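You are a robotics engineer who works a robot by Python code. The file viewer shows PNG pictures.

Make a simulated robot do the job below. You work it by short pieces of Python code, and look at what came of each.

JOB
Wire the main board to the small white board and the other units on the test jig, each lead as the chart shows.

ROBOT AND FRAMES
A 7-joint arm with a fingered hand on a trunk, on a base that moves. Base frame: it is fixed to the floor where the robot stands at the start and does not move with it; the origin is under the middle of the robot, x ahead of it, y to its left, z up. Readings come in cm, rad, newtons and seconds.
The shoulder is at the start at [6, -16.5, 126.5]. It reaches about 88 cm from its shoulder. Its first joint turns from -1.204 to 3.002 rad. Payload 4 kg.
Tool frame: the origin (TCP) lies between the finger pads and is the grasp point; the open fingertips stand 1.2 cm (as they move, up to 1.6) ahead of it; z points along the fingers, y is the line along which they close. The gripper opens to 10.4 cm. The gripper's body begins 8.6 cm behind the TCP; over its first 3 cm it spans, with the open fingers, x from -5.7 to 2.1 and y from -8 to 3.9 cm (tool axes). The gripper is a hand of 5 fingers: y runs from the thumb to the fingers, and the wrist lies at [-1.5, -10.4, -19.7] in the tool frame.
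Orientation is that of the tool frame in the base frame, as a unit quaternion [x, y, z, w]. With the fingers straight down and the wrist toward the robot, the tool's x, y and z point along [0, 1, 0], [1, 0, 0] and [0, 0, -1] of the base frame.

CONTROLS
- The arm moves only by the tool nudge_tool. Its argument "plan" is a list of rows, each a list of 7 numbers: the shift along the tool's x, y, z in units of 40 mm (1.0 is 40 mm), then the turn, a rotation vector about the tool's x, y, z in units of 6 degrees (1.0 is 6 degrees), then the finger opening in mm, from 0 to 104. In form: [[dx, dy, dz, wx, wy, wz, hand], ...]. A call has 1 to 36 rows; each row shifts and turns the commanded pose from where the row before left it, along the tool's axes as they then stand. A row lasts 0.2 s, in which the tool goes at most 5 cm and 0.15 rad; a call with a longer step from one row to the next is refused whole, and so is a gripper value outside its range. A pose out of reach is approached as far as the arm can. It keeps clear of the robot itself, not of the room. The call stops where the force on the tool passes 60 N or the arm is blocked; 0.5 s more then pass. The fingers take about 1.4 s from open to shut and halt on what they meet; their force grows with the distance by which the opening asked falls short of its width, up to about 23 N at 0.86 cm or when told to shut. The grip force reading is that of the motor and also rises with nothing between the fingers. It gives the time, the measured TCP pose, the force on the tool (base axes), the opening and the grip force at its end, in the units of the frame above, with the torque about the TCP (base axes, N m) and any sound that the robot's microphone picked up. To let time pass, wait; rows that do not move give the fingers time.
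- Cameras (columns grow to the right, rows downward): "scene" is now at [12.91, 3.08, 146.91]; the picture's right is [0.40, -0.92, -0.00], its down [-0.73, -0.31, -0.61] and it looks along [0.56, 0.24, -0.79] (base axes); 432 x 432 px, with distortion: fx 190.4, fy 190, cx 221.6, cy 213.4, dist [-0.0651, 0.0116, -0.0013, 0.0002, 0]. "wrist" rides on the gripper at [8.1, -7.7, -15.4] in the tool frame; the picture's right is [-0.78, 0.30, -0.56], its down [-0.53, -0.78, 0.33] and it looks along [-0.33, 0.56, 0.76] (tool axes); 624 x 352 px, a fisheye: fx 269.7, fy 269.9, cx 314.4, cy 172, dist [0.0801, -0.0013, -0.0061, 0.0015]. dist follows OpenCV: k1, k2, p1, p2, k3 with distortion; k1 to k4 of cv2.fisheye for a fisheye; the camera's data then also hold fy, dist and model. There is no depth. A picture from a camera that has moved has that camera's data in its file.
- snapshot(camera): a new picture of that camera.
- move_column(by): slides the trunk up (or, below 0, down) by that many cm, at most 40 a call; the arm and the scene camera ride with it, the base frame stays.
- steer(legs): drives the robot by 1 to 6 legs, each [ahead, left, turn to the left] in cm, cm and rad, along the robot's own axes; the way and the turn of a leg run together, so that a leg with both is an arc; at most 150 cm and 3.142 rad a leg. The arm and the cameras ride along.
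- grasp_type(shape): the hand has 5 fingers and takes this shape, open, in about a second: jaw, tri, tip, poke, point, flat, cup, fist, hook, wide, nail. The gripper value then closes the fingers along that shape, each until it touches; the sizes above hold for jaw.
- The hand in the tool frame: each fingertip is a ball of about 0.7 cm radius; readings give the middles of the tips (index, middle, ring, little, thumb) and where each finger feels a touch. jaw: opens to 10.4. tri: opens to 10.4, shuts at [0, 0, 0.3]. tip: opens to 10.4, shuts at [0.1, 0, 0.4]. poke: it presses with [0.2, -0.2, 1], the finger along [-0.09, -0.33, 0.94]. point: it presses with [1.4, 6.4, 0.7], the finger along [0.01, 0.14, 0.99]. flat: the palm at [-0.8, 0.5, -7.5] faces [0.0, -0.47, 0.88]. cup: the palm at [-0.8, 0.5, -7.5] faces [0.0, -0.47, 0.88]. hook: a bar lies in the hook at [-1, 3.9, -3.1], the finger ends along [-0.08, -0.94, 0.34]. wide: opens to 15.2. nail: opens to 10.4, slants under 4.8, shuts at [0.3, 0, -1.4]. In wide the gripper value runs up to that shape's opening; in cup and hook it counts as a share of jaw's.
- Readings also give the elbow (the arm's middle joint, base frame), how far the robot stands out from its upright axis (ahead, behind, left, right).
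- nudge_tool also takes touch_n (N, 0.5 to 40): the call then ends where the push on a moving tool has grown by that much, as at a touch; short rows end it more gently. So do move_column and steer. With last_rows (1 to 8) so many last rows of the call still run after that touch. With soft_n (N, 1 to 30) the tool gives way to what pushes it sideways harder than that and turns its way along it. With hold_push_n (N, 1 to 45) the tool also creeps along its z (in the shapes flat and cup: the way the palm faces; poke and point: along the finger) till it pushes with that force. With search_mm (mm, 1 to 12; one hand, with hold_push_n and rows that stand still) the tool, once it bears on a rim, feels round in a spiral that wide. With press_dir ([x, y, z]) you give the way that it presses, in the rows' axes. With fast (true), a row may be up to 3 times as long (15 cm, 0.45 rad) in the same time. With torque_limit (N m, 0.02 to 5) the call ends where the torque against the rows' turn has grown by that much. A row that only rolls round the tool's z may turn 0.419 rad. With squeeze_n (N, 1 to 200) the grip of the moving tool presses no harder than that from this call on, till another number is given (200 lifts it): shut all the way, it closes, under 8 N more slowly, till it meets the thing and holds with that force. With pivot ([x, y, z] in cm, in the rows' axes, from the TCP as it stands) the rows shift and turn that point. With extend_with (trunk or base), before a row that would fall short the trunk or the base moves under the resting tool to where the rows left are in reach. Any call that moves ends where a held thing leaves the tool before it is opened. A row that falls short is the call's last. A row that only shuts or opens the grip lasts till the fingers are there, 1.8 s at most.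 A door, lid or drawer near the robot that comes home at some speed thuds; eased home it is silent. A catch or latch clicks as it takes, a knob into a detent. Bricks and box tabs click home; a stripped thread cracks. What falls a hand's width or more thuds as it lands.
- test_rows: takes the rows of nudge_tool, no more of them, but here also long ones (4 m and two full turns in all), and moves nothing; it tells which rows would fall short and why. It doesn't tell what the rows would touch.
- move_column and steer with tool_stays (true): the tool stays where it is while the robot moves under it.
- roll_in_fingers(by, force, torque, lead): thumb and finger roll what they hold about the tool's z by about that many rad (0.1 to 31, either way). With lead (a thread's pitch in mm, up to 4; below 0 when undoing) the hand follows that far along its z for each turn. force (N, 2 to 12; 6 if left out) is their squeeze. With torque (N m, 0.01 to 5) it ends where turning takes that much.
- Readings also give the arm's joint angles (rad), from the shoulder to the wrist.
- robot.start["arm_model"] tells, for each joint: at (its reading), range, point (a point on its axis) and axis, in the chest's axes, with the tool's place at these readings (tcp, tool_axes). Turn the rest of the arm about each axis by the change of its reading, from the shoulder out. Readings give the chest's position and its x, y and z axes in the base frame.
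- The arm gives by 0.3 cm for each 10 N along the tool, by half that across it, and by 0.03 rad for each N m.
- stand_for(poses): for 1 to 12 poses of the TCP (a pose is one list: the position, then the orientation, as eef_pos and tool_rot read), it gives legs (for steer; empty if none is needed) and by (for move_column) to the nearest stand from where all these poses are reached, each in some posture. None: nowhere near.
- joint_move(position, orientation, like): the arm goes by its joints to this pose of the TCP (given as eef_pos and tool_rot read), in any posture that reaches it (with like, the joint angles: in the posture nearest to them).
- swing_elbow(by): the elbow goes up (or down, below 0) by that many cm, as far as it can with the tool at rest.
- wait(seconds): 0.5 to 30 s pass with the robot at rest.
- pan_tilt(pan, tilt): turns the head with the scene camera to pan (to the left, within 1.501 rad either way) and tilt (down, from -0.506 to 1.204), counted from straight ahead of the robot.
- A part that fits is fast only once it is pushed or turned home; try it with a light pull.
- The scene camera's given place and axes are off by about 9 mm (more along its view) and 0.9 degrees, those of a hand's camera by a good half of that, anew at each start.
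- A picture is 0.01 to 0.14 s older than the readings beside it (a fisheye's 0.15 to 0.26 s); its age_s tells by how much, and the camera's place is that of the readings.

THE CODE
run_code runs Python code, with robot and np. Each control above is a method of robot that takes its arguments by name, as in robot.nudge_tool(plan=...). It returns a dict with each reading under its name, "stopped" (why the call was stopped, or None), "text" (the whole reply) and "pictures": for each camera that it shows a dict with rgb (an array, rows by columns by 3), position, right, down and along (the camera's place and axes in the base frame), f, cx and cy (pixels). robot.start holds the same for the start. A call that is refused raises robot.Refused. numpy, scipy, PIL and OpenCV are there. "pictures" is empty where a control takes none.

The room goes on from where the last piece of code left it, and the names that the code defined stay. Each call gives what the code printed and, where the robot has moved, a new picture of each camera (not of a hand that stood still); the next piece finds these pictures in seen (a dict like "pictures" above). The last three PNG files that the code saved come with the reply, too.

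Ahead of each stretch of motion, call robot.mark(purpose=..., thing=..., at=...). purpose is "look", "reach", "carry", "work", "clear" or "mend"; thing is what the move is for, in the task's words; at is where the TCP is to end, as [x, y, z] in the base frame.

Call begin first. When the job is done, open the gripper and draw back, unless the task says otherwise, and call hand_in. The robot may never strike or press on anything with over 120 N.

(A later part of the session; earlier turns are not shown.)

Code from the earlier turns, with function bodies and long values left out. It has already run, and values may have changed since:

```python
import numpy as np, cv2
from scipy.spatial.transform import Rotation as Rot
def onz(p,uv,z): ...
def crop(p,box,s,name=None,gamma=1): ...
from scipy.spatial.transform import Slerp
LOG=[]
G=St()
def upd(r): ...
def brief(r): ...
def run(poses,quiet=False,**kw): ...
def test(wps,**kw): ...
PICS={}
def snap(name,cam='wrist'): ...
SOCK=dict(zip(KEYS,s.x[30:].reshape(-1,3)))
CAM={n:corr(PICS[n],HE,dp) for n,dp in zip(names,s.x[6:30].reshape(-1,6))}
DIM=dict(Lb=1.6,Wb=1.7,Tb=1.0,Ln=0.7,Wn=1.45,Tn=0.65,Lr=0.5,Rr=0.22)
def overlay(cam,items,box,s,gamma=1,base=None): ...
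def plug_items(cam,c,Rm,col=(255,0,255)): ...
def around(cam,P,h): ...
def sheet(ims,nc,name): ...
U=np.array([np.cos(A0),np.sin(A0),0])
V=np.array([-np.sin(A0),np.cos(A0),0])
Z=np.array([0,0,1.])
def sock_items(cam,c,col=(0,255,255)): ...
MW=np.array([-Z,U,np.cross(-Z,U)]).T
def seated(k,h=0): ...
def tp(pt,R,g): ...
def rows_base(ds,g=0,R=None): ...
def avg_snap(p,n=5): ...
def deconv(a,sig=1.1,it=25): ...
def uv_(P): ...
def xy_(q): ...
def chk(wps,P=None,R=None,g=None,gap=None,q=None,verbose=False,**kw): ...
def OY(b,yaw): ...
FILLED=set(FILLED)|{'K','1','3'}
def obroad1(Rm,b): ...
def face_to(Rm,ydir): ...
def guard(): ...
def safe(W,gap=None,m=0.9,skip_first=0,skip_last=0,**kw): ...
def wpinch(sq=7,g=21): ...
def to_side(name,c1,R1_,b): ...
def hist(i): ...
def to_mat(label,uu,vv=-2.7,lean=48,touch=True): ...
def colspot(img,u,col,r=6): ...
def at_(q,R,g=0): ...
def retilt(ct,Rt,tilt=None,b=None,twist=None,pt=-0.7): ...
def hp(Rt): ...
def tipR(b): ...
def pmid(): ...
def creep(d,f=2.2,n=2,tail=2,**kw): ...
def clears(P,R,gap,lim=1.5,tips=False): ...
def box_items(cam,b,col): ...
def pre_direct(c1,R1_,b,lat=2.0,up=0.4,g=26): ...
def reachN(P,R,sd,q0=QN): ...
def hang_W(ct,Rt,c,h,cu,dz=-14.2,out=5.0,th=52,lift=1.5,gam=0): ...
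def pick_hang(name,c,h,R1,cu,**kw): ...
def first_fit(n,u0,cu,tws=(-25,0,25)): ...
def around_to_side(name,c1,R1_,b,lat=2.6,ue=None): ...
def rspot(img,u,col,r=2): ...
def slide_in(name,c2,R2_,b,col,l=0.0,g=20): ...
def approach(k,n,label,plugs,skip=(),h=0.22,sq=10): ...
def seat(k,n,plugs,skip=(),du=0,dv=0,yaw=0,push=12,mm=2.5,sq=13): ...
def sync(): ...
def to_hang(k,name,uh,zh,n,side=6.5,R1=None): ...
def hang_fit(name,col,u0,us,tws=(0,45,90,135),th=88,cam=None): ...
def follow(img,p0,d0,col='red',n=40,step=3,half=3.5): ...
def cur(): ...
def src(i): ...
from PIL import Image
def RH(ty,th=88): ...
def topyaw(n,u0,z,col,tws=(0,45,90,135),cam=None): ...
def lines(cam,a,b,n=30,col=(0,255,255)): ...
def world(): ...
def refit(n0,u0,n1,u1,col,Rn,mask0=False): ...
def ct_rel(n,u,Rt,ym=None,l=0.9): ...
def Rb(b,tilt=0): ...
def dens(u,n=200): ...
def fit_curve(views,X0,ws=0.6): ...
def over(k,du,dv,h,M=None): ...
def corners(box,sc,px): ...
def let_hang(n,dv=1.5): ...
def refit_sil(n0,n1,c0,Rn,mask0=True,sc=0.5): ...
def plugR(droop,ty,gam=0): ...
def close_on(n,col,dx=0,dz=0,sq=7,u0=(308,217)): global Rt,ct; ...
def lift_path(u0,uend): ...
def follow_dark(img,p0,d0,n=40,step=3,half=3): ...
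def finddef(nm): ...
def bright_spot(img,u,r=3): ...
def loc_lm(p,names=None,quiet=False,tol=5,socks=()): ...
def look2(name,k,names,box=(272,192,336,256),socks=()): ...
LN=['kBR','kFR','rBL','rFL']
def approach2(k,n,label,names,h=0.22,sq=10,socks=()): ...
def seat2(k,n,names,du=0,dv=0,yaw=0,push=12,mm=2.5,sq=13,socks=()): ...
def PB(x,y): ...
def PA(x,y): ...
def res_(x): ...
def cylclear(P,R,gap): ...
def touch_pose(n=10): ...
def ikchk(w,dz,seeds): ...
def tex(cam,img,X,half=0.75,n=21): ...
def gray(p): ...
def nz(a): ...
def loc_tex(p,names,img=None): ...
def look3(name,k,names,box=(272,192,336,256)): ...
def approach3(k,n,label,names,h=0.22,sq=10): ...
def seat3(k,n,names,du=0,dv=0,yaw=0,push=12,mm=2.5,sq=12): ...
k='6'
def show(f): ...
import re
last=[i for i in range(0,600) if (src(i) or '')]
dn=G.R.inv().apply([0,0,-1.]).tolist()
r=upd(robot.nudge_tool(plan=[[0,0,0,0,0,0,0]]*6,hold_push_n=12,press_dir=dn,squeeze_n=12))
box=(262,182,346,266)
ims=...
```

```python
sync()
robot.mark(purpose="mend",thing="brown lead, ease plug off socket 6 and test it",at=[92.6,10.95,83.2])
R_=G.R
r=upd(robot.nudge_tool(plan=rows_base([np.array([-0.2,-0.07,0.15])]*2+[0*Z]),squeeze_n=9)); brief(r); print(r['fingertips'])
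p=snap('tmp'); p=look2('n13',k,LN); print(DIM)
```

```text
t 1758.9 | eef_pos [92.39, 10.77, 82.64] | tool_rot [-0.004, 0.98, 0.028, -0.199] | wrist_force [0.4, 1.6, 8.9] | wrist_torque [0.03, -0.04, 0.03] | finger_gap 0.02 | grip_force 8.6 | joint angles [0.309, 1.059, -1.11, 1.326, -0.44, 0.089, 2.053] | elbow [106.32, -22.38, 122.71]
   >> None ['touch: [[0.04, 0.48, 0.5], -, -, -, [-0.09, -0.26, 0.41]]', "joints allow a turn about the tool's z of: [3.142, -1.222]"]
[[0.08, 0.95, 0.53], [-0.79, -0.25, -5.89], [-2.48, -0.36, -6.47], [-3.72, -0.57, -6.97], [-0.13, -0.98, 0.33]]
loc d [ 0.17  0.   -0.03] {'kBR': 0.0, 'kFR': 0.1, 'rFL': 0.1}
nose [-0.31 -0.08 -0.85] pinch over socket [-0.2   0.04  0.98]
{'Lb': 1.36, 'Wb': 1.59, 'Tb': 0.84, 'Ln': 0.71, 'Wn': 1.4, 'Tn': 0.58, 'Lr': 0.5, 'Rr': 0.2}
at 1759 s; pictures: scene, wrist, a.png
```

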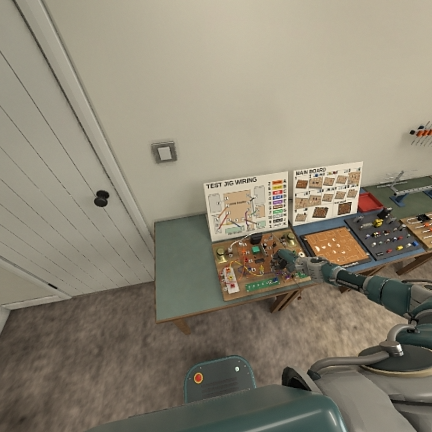

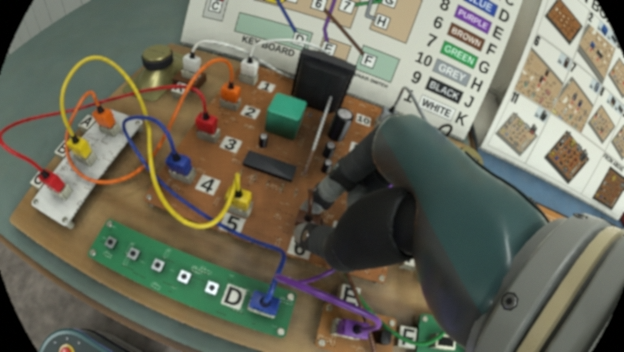

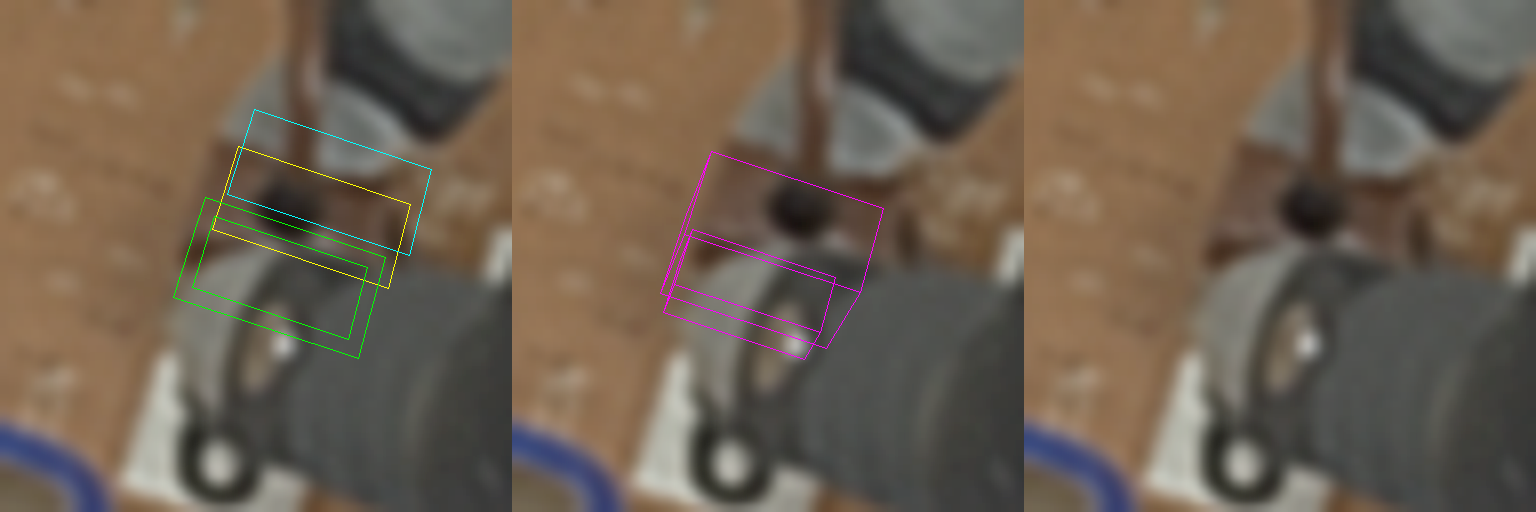

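```python
sync()
robot.mark(purpose="mend",thing="brown lead, lift plug from socket 6 to see the slot",at=[92.6,10.9,84.4])
r=upd(robot.nudge_tool(plan=rows_base([np.array([0.06,0.04,0.15])]*3+[0*Z]))); brief(r); print(r['fingertips'])
f0=max(r['wrist_force'][2],0)
r=upd(robot.nudge_tool(plan=rows_base([0.15*Z]*9+[0*Z]),touch_n=f0+3.5)); brief(r); print(r['fingertips'])
p=snap('tmp'); p=look2('n14',k,LN)
Image.fromarray(crop(deconv(avg_snap(p,4),it=10),(240,150,380,290),6,gamma=0.7)).save('b.png') if isinstance(crop(p['rgb'],(240,150,380,290),6),np.ndarray) else crop(deconv(avg_snap(p,4),it=10),(240,150,380,290),6,gamma=0.7).save('b.png')
```

```text
t 1760.0 | eef_pos [92.34, 10.84, 82.63] | tool_rot [-0.005, 0.979, 0.026, -0.2] | wrist_force [-0.7, 1.9, 2.1] | wrist_torque [0.01, -0.03, 0.01] | finger_gap 0.02 | grip_force 8.6 | joint angles [0.314, 1.063, -1.119, 1.33, -0.438, 0.093, 2.054] | elbow [106.37, -22.12, 123.12]
   >> None ['touch: [[0.17, 0.44, 0.52], -, -, -, [-0.26, -0.38, 0.41]]', "joints allow a turn about the tool's z of: [3.142, -1.222]"]
[[0.08, 0.95, 0.53], [-0.79, -0.25, -5.89], [-2.48, -0.36, -6.47], [-3.72, -0.57, -6.97], [-0.16, -0.96, 0.29]]
t 1761.3 | eef_pos [92.28, 10.81, 82.65] | tool_rot [-0.003, 0.979, 0.026, -0.2] | wrist_force [-0.9, 0.4, -2.8] | wrist_torque [0.0, 0.05, -0.01] | finger_gap 0.02 | grip_force 8.7 | joint angles [0.316, 1.066, -1.121, 1.333, -0.436, 0.087, 2.054] | elbow [106.6, -22.36, 122.78]
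   >> stopped in row 3: the force on the tool changed by as much as was asked; the commanded pose now lies on the row's line, as far along as the tool got ['touch: [[0.07, 0.56, 0.54], -, -, -, [-0.19, -0.38, 0.37]]', "joints allow a turn about the tool's z of: [3.142, -1.396]", "stopped in row 3: the force on the tool changed by as much as was asked; the commanded pose now lies on the row's line, as far along as the tool got"]
[[0.08, 0.95, 0.53], [-0.79, -0.25, -5.89], [-2.48, -0.36, -6.47], [-3.72, -0.57, -6.97], [-0.16, -0.96, 0.29]]
loc d [0.09 0.04 0.07] {'kBR': 0.1, 'kFR': 0.1}
nose [-0.23 -0.1  -0.69] pinch over socket [-0.09  0.01  1.13]
at 1761 s; pictures: scene, wrist, a.png, b.png
```

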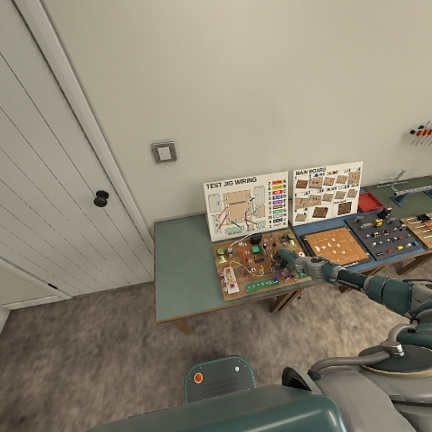

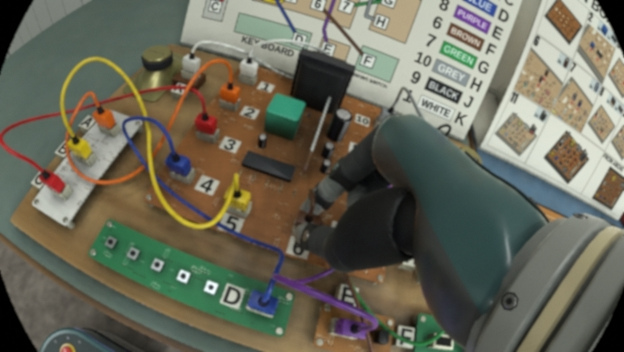

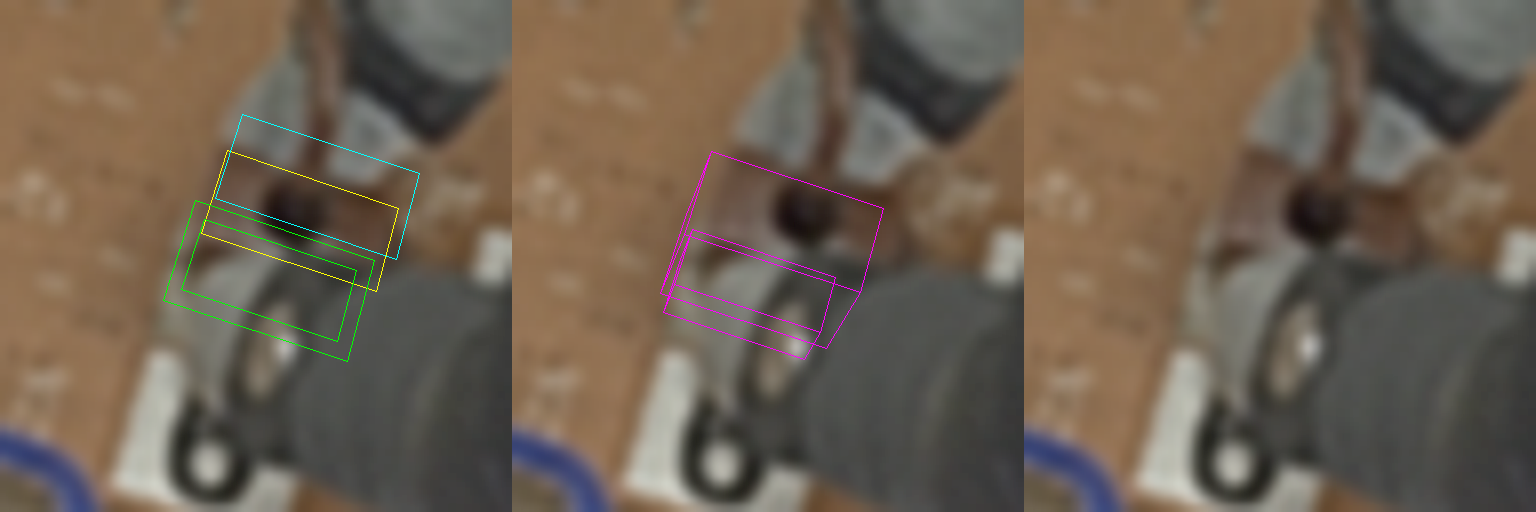

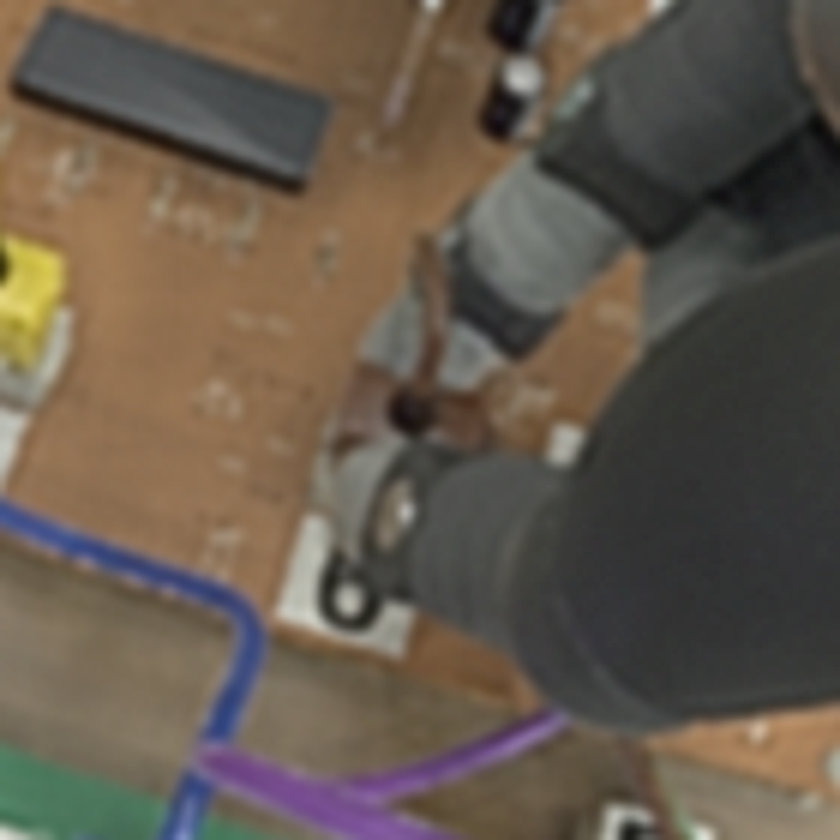

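```python
_upd0=upd
def upd(r):
    h=[l for l in r['text'].split('\n') if 'heard' in l]
    if h: print('SOUND',r['t'],h)
    return _upd0(r)
sync()
robot.mark(purpose="work",thing="brown lead, plug in socket 6, light pull",at=(G.P+0.2*Z).tolist())
r=upd(robot.nudge_tool(plan=rows_base([0.06*Z]*6+[0*Z]*2),touch_n=4,squeeze_n=10)); brief(r); print(r['fingertips'])
p=snap('tmp'); p=look2('n15',k,LN)
```

```text
t 1762.7 | eef_pos [92.28, 10.84, 82.65] | tool_rot [-0.003, 0.979, 0.026, -0.2] | wrist_force [-0.5, 0.1, -2.2] | wrist_torque [0.02, -0.02, -0.02] | finger_gap 0.02 | grip_force 10.4 | joint angles [0.318, 1.066, -1.122, 1.333, -0.435, 0.087, 2.054] | elbow [106.41, -22.24, 122.96]
   >> stopped in row 5: the force on the tool changed by as much as was asked; the commanded pose now lies on the row's line, as far along as the tool got ['touch: [[0.14, 0.59, 0.51], -, -, -, [-0.21, -0.41, 0.41]]', "joints allow a turn about the tool's z of: [3.142, -1.396]", "stopped in row 5: the force on the tool changed by as much as was asked; the commanded pose now lies on the row's line, as far along as the tool got"]
[[0.08, 0.95, 0.53], [-0.79, -0.25, -5.89], [-2.48, -0.36, -6.47], [-3.72, -0.57, -6.97], [-0.16, -0.96, 0.29]]
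loc d [0.07 0.03 0.06] {'kBR': 0.3, 'kFR': 0.4, 'rFL': 0.1}
nose [-0.26 -0.08 -0.69] pinch over socket [-0.14  0.03  1.14]
at 1763 s; pictures: scene, wrist, a.png
```

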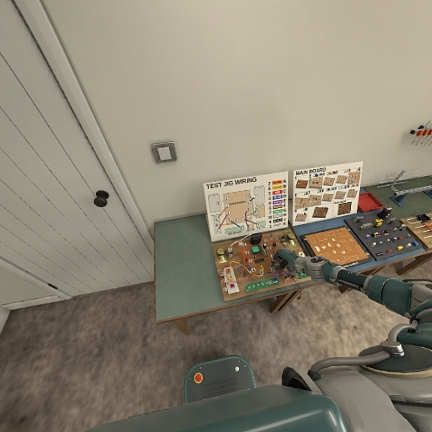

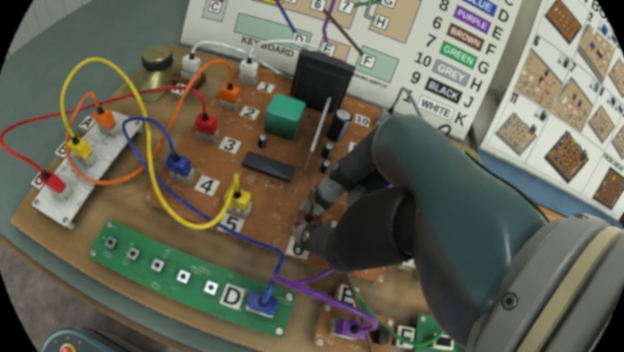

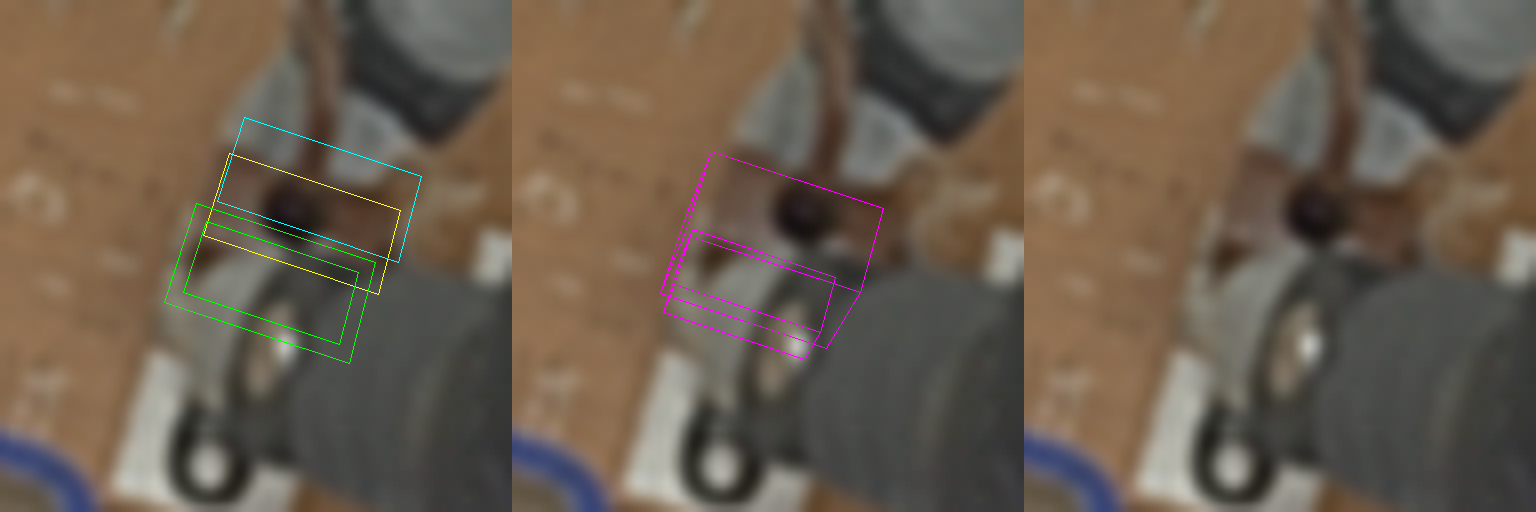

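```python
idx=[i for i in range(400,600) if 'OY(25' in (src(i) or '')]
print(idx)
i0=idx[-1]
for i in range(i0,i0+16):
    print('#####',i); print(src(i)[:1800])
```

```text
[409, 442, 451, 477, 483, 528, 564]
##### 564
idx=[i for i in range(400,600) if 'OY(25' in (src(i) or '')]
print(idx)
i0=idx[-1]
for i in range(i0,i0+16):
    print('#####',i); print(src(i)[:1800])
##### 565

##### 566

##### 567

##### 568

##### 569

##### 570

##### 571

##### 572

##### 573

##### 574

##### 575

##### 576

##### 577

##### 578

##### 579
at 1763 s; pictures: none, as the robot has not moved
```

```python
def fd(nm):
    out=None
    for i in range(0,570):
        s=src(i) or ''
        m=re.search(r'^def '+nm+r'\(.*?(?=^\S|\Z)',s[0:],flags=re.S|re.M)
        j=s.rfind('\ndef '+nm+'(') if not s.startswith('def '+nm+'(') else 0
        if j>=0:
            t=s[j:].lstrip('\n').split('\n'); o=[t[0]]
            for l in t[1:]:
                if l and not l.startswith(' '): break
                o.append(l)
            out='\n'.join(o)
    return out
for nm in ['hang_fit','refit','pre_direct','close_on','ct_rel','retilt','touch_pose','safe','clears','clear','at_','OY','RH','Rb','face_to','obroad1','tp','hangpars','hp','chk']:
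    print(fd(nm) or nm+'?')
```

```text
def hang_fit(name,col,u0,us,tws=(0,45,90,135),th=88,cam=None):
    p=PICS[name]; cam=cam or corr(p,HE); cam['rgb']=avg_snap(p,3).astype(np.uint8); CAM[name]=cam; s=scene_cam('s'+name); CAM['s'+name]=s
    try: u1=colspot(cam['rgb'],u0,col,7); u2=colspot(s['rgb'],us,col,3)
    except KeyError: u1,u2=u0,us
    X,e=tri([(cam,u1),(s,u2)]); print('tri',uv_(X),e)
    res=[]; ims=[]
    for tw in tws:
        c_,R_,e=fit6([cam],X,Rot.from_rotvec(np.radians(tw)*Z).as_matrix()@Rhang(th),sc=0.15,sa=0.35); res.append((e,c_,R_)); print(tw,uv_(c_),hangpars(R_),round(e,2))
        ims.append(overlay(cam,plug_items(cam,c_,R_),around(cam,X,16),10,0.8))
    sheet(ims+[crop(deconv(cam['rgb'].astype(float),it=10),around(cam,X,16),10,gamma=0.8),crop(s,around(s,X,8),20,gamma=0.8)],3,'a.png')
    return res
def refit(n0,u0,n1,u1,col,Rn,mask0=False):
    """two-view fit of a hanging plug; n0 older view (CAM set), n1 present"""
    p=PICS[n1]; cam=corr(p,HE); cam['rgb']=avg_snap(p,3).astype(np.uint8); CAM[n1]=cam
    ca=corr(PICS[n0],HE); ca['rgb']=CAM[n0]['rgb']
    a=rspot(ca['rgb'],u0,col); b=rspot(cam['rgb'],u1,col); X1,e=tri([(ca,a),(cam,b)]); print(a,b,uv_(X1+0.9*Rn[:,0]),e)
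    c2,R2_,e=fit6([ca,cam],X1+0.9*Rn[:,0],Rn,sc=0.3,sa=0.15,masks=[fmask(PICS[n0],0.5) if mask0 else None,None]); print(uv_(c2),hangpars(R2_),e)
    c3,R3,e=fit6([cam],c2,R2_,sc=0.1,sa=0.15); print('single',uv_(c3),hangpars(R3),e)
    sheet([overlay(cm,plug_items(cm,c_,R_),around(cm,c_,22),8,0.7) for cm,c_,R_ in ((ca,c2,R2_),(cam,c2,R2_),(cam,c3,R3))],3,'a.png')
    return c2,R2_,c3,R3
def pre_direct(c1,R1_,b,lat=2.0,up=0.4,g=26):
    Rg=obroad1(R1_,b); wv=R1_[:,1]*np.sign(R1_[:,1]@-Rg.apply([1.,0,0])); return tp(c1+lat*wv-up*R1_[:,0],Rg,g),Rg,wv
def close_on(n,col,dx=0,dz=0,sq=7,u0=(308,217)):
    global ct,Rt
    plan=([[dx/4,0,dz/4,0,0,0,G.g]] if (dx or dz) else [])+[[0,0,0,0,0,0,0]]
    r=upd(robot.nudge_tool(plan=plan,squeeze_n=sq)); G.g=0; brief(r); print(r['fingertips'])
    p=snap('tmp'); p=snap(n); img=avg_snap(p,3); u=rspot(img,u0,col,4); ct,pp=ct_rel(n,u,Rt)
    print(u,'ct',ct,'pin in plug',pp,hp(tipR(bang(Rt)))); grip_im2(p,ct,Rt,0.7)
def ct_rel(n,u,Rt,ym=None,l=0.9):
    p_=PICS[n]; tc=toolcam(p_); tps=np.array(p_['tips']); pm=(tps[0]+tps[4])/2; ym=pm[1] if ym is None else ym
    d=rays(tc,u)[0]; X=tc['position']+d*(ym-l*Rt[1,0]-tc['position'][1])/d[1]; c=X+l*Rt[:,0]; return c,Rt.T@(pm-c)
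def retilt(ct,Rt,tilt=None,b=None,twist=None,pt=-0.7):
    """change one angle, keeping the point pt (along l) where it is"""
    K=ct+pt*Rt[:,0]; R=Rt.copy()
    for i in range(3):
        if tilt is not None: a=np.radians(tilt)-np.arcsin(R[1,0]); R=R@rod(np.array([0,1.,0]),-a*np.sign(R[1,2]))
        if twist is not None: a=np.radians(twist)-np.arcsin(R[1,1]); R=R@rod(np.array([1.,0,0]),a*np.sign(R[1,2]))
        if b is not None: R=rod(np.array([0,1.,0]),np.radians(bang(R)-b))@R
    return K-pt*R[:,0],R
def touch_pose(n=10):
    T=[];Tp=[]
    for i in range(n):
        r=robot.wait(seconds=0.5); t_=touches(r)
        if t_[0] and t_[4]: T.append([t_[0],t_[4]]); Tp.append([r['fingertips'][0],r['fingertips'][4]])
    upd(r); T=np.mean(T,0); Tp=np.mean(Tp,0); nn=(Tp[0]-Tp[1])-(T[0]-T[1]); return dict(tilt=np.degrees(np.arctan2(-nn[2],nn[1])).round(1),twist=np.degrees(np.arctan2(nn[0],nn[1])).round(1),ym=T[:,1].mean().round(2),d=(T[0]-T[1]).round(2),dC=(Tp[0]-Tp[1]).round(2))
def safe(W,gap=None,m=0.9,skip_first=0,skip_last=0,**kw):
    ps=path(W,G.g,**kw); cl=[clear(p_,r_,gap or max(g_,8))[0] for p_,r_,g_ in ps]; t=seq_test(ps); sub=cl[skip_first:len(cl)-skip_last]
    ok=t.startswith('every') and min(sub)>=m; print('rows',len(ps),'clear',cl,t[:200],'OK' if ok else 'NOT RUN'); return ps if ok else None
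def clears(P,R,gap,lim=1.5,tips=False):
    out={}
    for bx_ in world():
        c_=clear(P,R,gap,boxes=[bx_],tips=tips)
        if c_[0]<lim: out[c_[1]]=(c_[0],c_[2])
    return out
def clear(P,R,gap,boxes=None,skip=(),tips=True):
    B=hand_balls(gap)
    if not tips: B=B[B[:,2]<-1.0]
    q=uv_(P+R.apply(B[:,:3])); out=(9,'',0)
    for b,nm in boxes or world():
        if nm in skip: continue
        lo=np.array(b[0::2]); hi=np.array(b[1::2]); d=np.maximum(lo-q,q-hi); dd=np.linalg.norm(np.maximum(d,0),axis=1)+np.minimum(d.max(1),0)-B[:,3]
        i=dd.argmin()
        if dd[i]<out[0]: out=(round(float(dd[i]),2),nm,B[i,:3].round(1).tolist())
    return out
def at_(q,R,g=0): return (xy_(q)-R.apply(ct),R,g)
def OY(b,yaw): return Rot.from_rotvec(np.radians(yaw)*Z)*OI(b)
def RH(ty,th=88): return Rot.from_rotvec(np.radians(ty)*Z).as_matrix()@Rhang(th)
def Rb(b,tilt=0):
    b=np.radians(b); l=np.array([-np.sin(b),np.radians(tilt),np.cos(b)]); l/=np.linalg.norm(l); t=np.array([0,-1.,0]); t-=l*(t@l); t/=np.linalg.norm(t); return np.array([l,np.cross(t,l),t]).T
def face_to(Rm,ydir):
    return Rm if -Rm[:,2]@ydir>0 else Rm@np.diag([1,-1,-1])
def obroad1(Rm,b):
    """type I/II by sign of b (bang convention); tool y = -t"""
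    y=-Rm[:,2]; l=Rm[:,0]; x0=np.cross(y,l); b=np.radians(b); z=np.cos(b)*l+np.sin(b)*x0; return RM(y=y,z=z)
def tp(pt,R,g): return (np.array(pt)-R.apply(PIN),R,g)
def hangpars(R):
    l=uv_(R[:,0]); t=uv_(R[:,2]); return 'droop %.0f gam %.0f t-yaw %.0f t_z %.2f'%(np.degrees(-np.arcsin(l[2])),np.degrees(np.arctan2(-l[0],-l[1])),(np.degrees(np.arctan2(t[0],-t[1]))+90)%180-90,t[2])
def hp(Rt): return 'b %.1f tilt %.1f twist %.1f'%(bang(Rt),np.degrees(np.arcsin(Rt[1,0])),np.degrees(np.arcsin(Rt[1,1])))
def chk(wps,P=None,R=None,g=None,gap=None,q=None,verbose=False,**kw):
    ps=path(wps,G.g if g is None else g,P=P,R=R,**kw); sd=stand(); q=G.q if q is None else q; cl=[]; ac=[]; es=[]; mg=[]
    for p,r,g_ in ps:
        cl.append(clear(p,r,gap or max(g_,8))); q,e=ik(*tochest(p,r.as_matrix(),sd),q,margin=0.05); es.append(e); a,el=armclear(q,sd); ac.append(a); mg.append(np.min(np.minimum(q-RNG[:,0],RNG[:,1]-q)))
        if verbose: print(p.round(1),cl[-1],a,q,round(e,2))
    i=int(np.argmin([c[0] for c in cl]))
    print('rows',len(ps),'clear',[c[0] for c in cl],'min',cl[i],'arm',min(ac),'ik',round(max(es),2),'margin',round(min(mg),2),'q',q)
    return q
at 1763 s; pictures: none, as the robot has not moved
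```

```python
FILLED.add('6'); sync(); q=uv_(G.P); print(q); R1=OY(25,-88); sl=Slerp([0,1],Rot.concatenate([G.R,R1]))
W0=[(G.P+1.7*Z+1.0*U,sl(0.0),15),(xy_([q[0]+3.0,q[1]-0.2,88.5]),sl(0.04),18),(xy_([q[0]+6.0,q[1]-1.2,91]),sl(0.15),22)]
G.g=14; ps=safe(W0,m=0.8,skip_first=3,smooth=2,v=2.4); chk(W0); G.g=0
if ps:
    robot.mark(purpose="clear",thing="brown lead, plug in socket 6",at=W0[-1][0].tolist())
    r=run([(G.P,G.R,14)],quiet=True)
    r=run(ps,touch_n=5); sync()
    p=snap('tmp'); p=snap('n16'); s=snap('sn16','scene'); sheet([crop(deconv(avg_snap(p,3),it=6),(170,150,390,352),4,gamma=0.7),crop(s,(250,235,330,315),10,gamma=0.7)],2,'a.png')
```

```text
[92.69  6.49 82.65]
rows 7 clear [-0.0, 0.56, 2.33, 4.26, 5.67, 6.67, 7.0] every row is in reach OK
rows 6 clear [0.0, 1.03, 3.4, 5.37, 6.61, 7.0] min (0.0, 'S6', [0.0, -1.5, 0.4]) arm (12.9, 'SE') ik 0.0 margin 0.78 q [ 0.31  1.33 -1.13  1.58 -0.32 -0.07  2.22]
t 1768.8 | eef_pos [98.53, 10.0, 91.08] | tool_rot [0.105, 0.973, 0.047, -0.201] | wrist_force [0.1, 0.0, -0.7] | wrist_torque [0.0, 0.03, 0.01] | finger_gap 2.15 | grip_force 0.0 | joint angles [0.291, 1.339, -1.107, 1.592, -0.297, -0.07, 2.19] | elbow [109.92, -25.28, 131.27]
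   >> None ["joints allow a turn about the tool's z of: [3.142, -6.283]"]
   err [0.2  0.08 0.08] [0.05 0.01 0.12]
at 1769 s; pictures: scene, wrist, a.png
```

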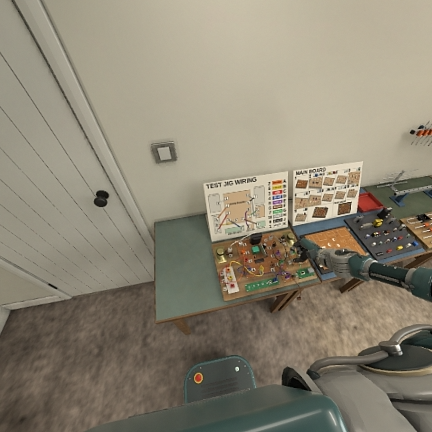

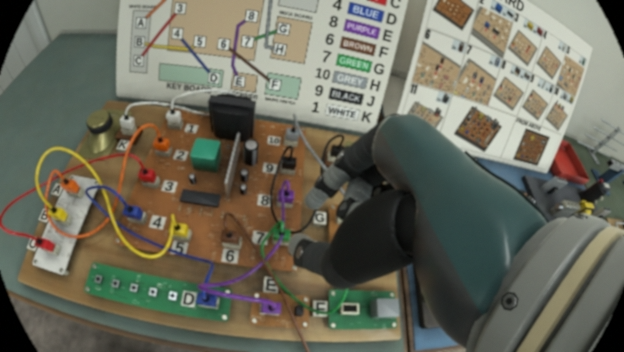

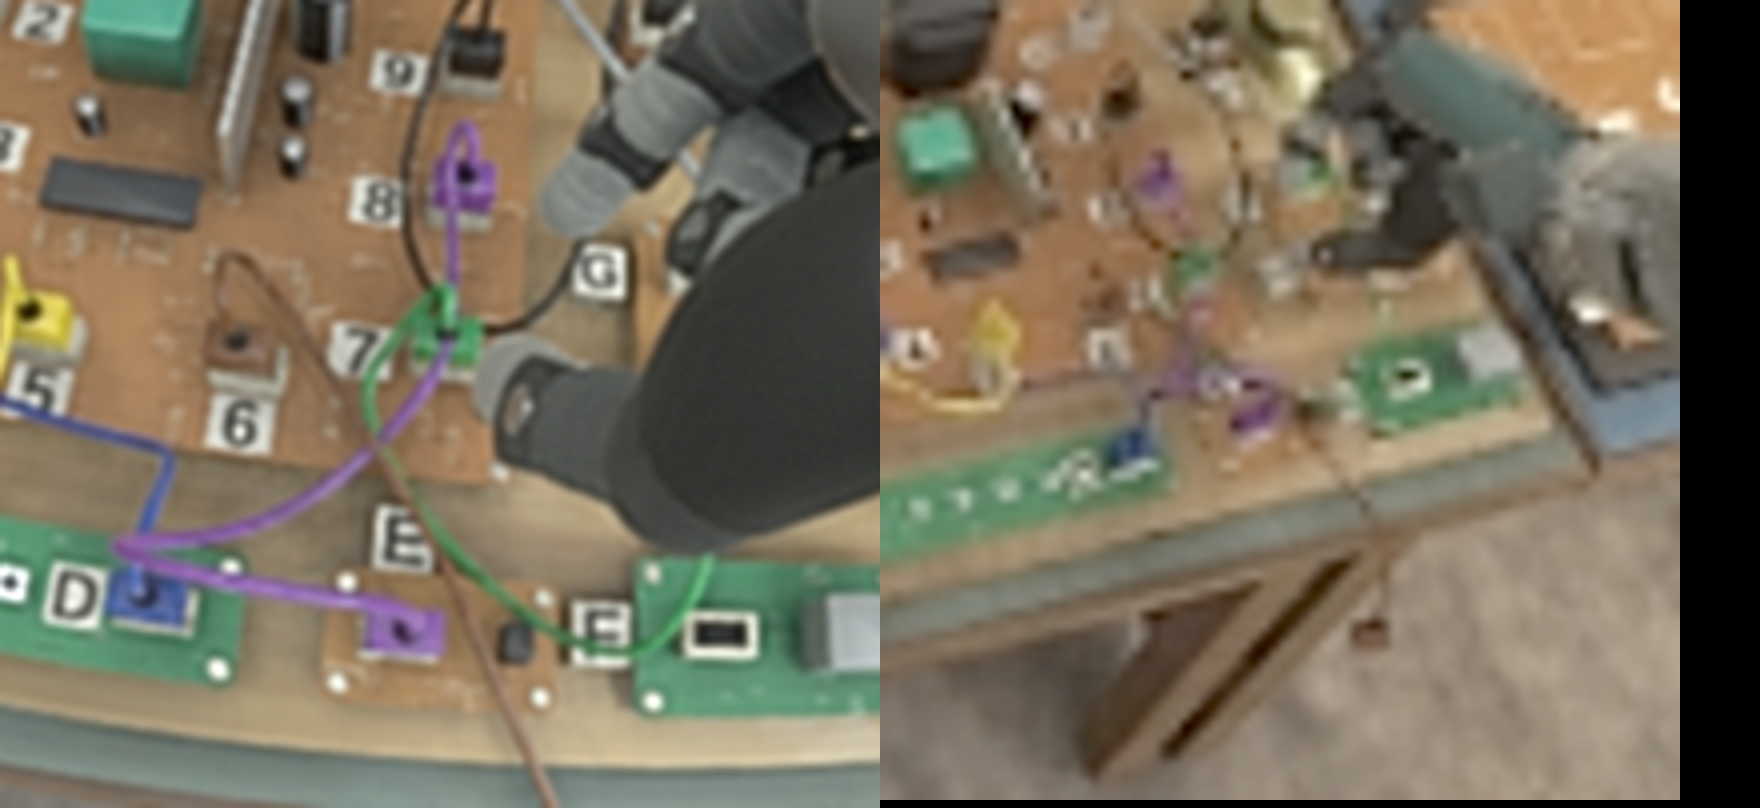

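```python
p=PICS['n16']; PICS['_cur']=p; cam=loc_lm(p,['kBR','kFR','rBL','rFL','mFR'],socks=['F']); CAM['n16']=cam
d=deconv(avg_snap(p,6),it=10); cam['rgb']=p['rgb']
ims=[overlay(cam,plug_items(cam,seated(k_),MW)+sock_items(cam,SOCK[k_],(0,255,0)),around(cam,seated(k_),15),12,0.7,base=d) for k_ in ['6','5','8','F']]
ims+=[crop(d,around(cam,seated(k_),15),12,gamma=0.7) for k_ in ['6','5','8','F']]
sheet(ims,4,'a.png')
```

```text
loc d [ 0.08 -0.02 -0.11] {'kBR': 0.6, 'kFR': 0.1, 'rBL': 0.4, 'rFL': 0.1, 'mFR': 0.8, 'F': 0.1}
at 1769 s; pictures: a.png
```

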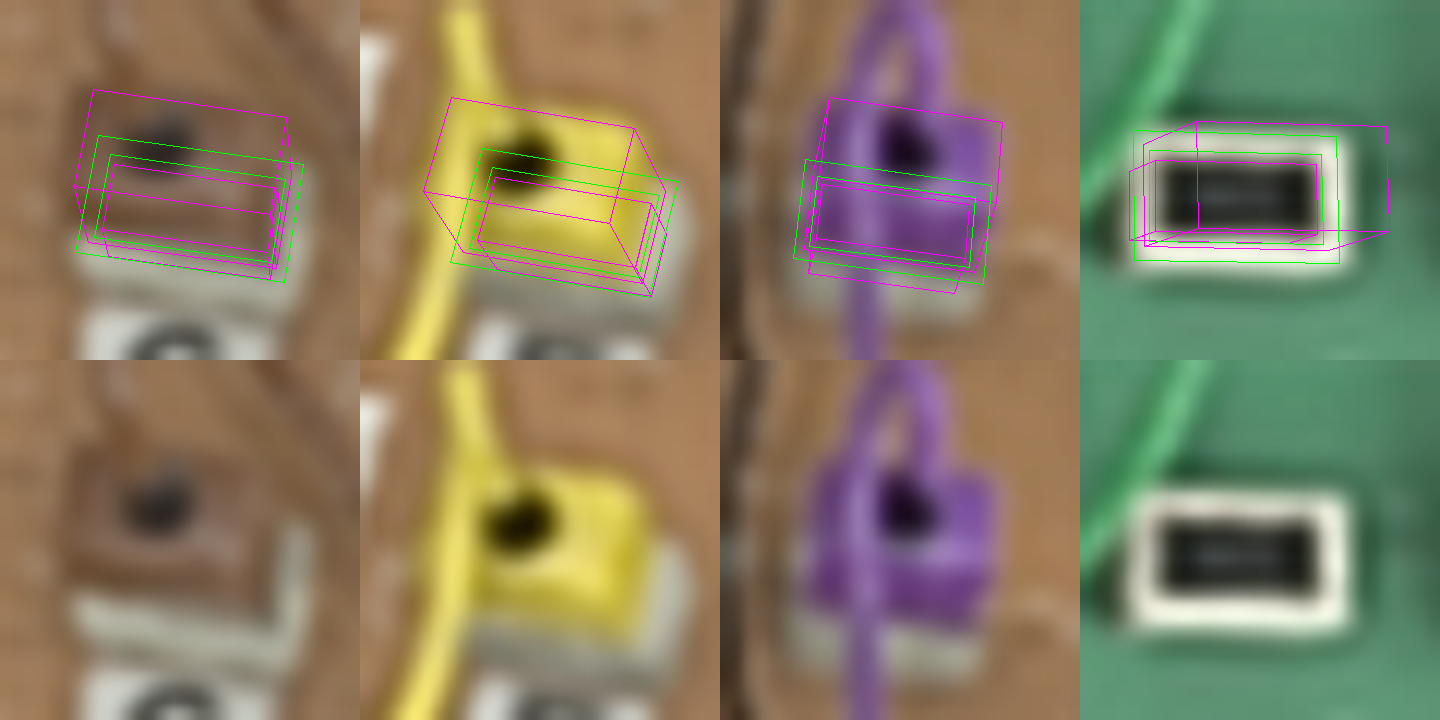

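```python
sync(); R1=OY(25,-88); sl=Slerp([0,1],Rot.concatenate([G.R,R1]))
W=[(xy_([103.5,-1,90.5]),sl(0.5),24),(xy_([104.5,-10,86]),sl(0.92),26),(xy_([103.5,-11.8,75.5]),R1,26)]
ps=safe(W,m=1.0,smooth=2); chk(W)
gp=tp(xy_([102.7,-7,68]),obroad1(face_to(RH(72,89),V+2*U),22),20); print(test(W+[gp])[:200])
if ps:
    robot.mark(purpose="reach",thing="brown lead, free plug",at=xy_([102.7,-7,68.5]).tolist())
    r=run(ps,touch_n=6); sync()
    p=snap('tmp'); p=snap('n17'); s=snap('sn17','scene'); sheet([crop(p,(180,120,380,320),4,gamma=0.7),crop(s,(260,255,340,335),10,gamma=0.7)],2,'a.png')
```

```text
rows 15 clear [7.08, 6.83, 6.67, 6.71, 6.84, 6.98, 6.35, 5.77, 6.07, 7.06, 7.34, 6.23, 5.96, 6.41, 6.56] every row is in reach OK
rows 15 clear [7.08, 6.83, 6.67, 6.71, 6.84, 6.98, 6.35, 5.77, 6.07, 7.06, 7.34, 6.23, 5.96, 6.41, 6.56] min (5.77, 'switch', [0.0, 2.0, 0.4]) arm (17.6, 'slab') ik 0.0 margin 0.05 q [-0.27  0.92 -0.79  1.48 -0.38 -0.98  2.95]
every row is in reach
fingertips at the last pose, as now bent (base frame): [[104.6, -2.7, 68.0], [101.7, -4.7, 72.4], [101.0, -6.4, 72.5], [100.5, -7.6, 72.8], [101.1, -1.8, 68.1]]
t 1780.5 | eef_pos [103.74, -7.08, 75.78] | tool_rot [0.662, 0.718, 0.144, -0.16] | wrist_force [0.3, 0.2, 0.7] | wrist_torque [0.01, 0.02, 0.0] | finger_gap 2.28 | grip_force 0.0 | joint angles [-0.391, 0.85, -0.579, 1.508, -0.415, -0.953, 2.827] | elbow [102.39, -35.92, 117.94]
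   >> None ["joints allow a turn about the tool's z of: [3.665, -0.873]"]
   err [-0.2  -0.16  0.28] [-0.16  0.28  0.02]
at 1781 s; pictures: scene, wrist, a.png
```

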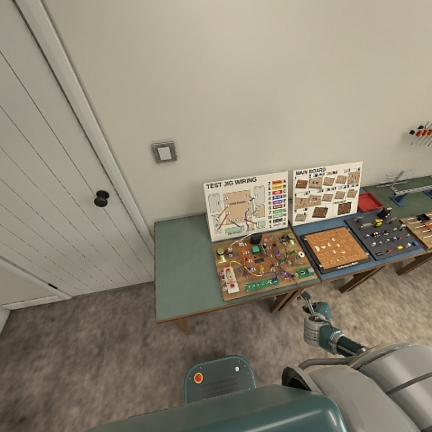

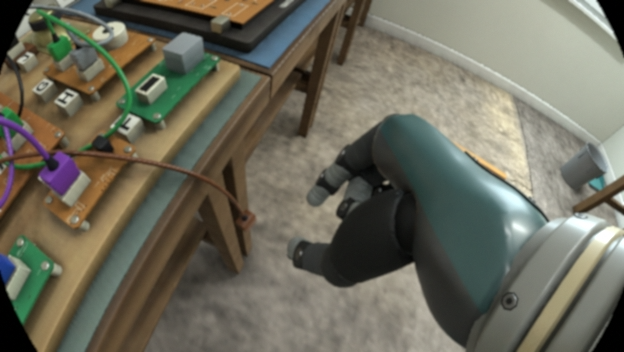

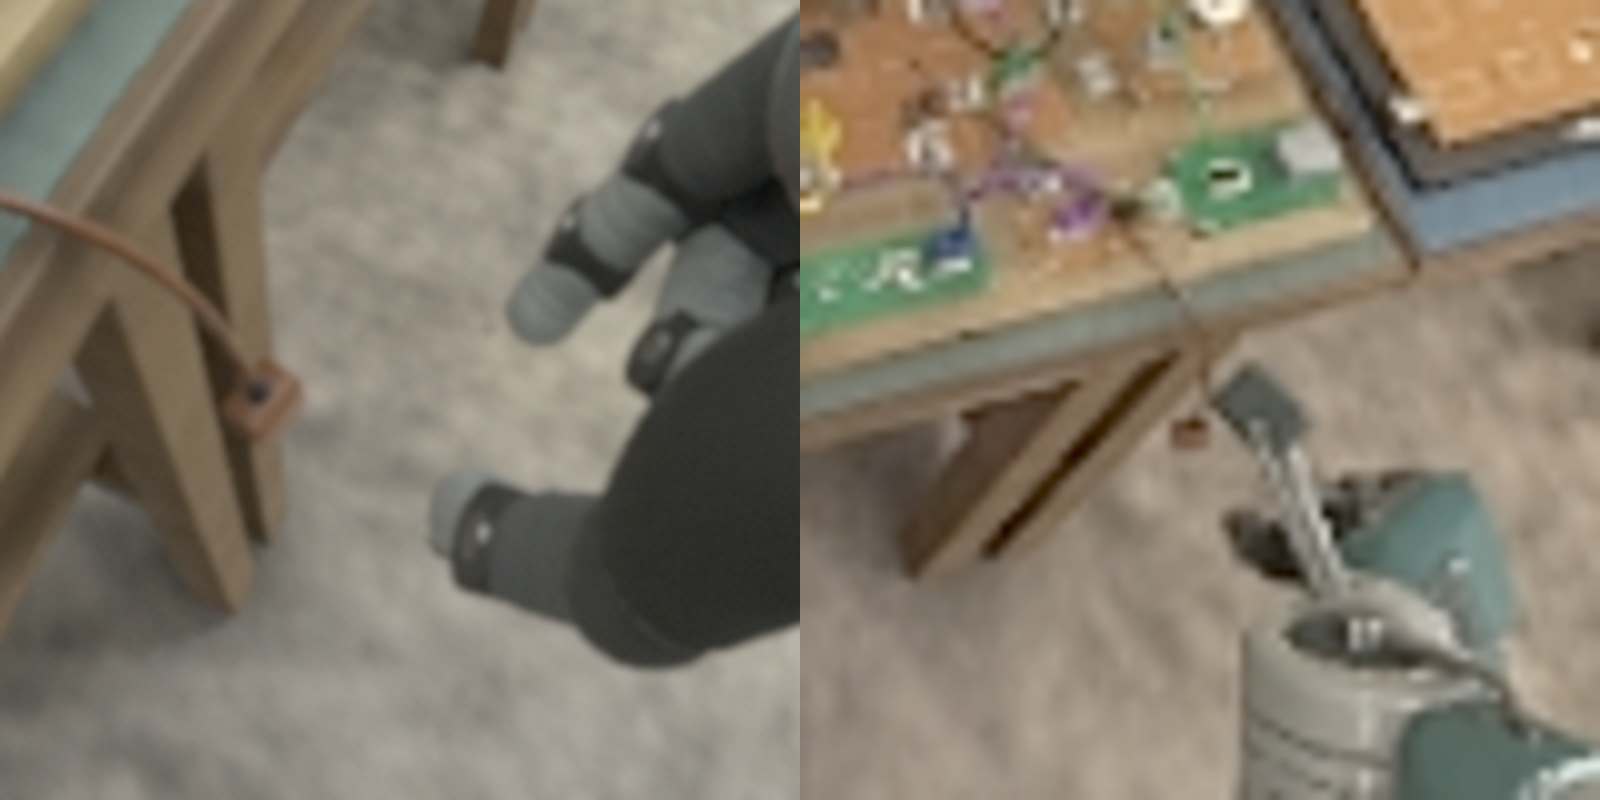

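```python
res=hang_fit('n17','brown',(246,219.5),(299,298.2),tws=(10,30,50,70))
```

```text
scene shift [-0.6 -0.4]
tri [102.67  -7.39  72.15] [array([1. , 0.7]), array([-0.1, -0.2])]
10 [102.72  -7.63  72.1 ] droop 57 gam -18 t-yaw 70 t_z 0.38 5.42
30 [102.67  -7.65  72.28] droop 59 gam -23 t-yaw 64 t_z 0.41 6.05
50 [103.2   -7.64  72.24] droop 50 gam -58 t-yaw 52 t_z 0.64 5.29
70 [102.69  -7.58  72.24] droop 63 gam -27 t-yaw 57 t_z 0.40 5.99
at 1781 s; pictures: a.png
```

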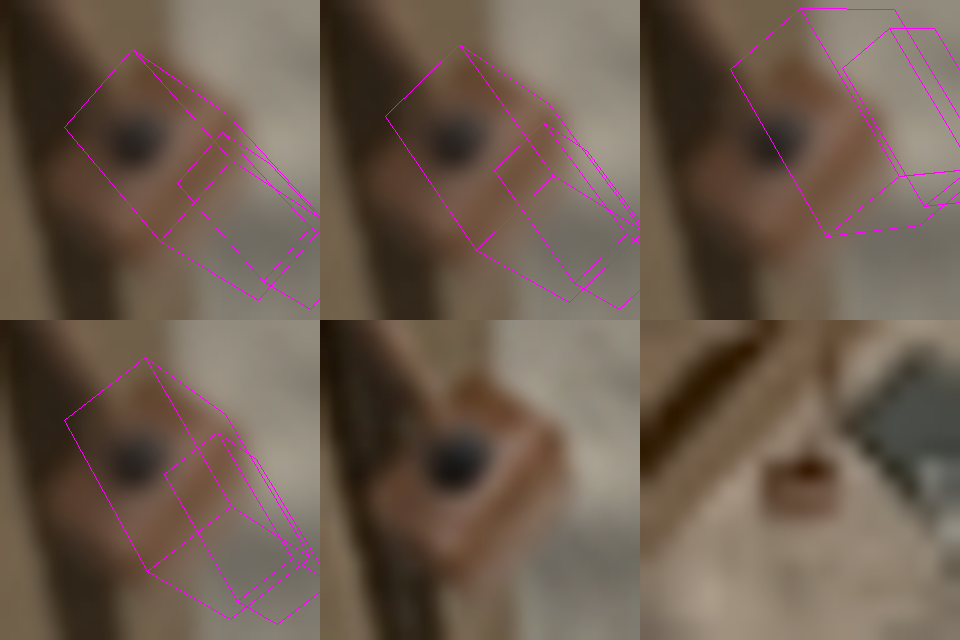

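```python
cam=CAM['n17']; p=PICS['n17']; img=avg_snap(p,8); d=deconv(img,it=12)
bx=(230,203,262,235); crop(np.clip((d.astype(float)-20)*1.7,0,255).astype(np.uint8),bx,24,'a.png')
print(fd('uncrop')); print(fd('crop')); print(fd('world')); print(fd('hand_balls')); print(fd('plug_items')); print(fd('plug_polys')); print(fd('Rhang'))
for z_ in (66,68,70,72): print(z_,uv_(onz(cam,[(244.5,218.0)],z_+0.9)[0]),uv_(onz(CAM['sn17'],[(299,298.2)],z_)[0]))
```

```text
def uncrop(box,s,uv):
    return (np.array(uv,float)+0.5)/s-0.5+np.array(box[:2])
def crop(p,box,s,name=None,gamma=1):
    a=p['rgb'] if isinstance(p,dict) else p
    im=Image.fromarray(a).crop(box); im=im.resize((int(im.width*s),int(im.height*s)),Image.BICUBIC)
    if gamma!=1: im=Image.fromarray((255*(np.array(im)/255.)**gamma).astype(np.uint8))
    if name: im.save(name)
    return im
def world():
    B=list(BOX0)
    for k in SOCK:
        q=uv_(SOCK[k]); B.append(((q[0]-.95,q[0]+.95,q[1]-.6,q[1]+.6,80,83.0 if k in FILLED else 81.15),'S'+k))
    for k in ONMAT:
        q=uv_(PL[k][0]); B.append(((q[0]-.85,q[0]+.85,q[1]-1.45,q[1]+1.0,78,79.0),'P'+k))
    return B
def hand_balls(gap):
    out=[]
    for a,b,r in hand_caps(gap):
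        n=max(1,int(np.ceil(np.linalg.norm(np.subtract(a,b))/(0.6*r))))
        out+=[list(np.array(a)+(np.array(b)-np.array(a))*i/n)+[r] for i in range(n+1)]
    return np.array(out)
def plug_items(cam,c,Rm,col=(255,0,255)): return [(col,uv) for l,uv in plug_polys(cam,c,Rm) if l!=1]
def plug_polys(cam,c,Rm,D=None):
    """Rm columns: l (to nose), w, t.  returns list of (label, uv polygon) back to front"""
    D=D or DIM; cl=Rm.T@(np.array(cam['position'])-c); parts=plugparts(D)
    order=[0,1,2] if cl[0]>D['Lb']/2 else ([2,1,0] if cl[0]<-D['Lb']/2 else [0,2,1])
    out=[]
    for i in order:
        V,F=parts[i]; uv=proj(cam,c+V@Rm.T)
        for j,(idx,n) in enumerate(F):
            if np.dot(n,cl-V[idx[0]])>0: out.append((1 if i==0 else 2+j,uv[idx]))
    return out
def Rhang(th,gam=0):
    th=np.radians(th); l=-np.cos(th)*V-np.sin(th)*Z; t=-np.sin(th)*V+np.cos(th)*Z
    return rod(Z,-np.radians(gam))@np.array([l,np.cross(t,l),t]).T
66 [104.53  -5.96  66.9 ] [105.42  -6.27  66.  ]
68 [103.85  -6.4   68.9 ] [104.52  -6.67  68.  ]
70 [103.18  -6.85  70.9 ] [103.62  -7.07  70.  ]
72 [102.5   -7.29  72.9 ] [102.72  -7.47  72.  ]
at 1781 s; pictures: a.png
```

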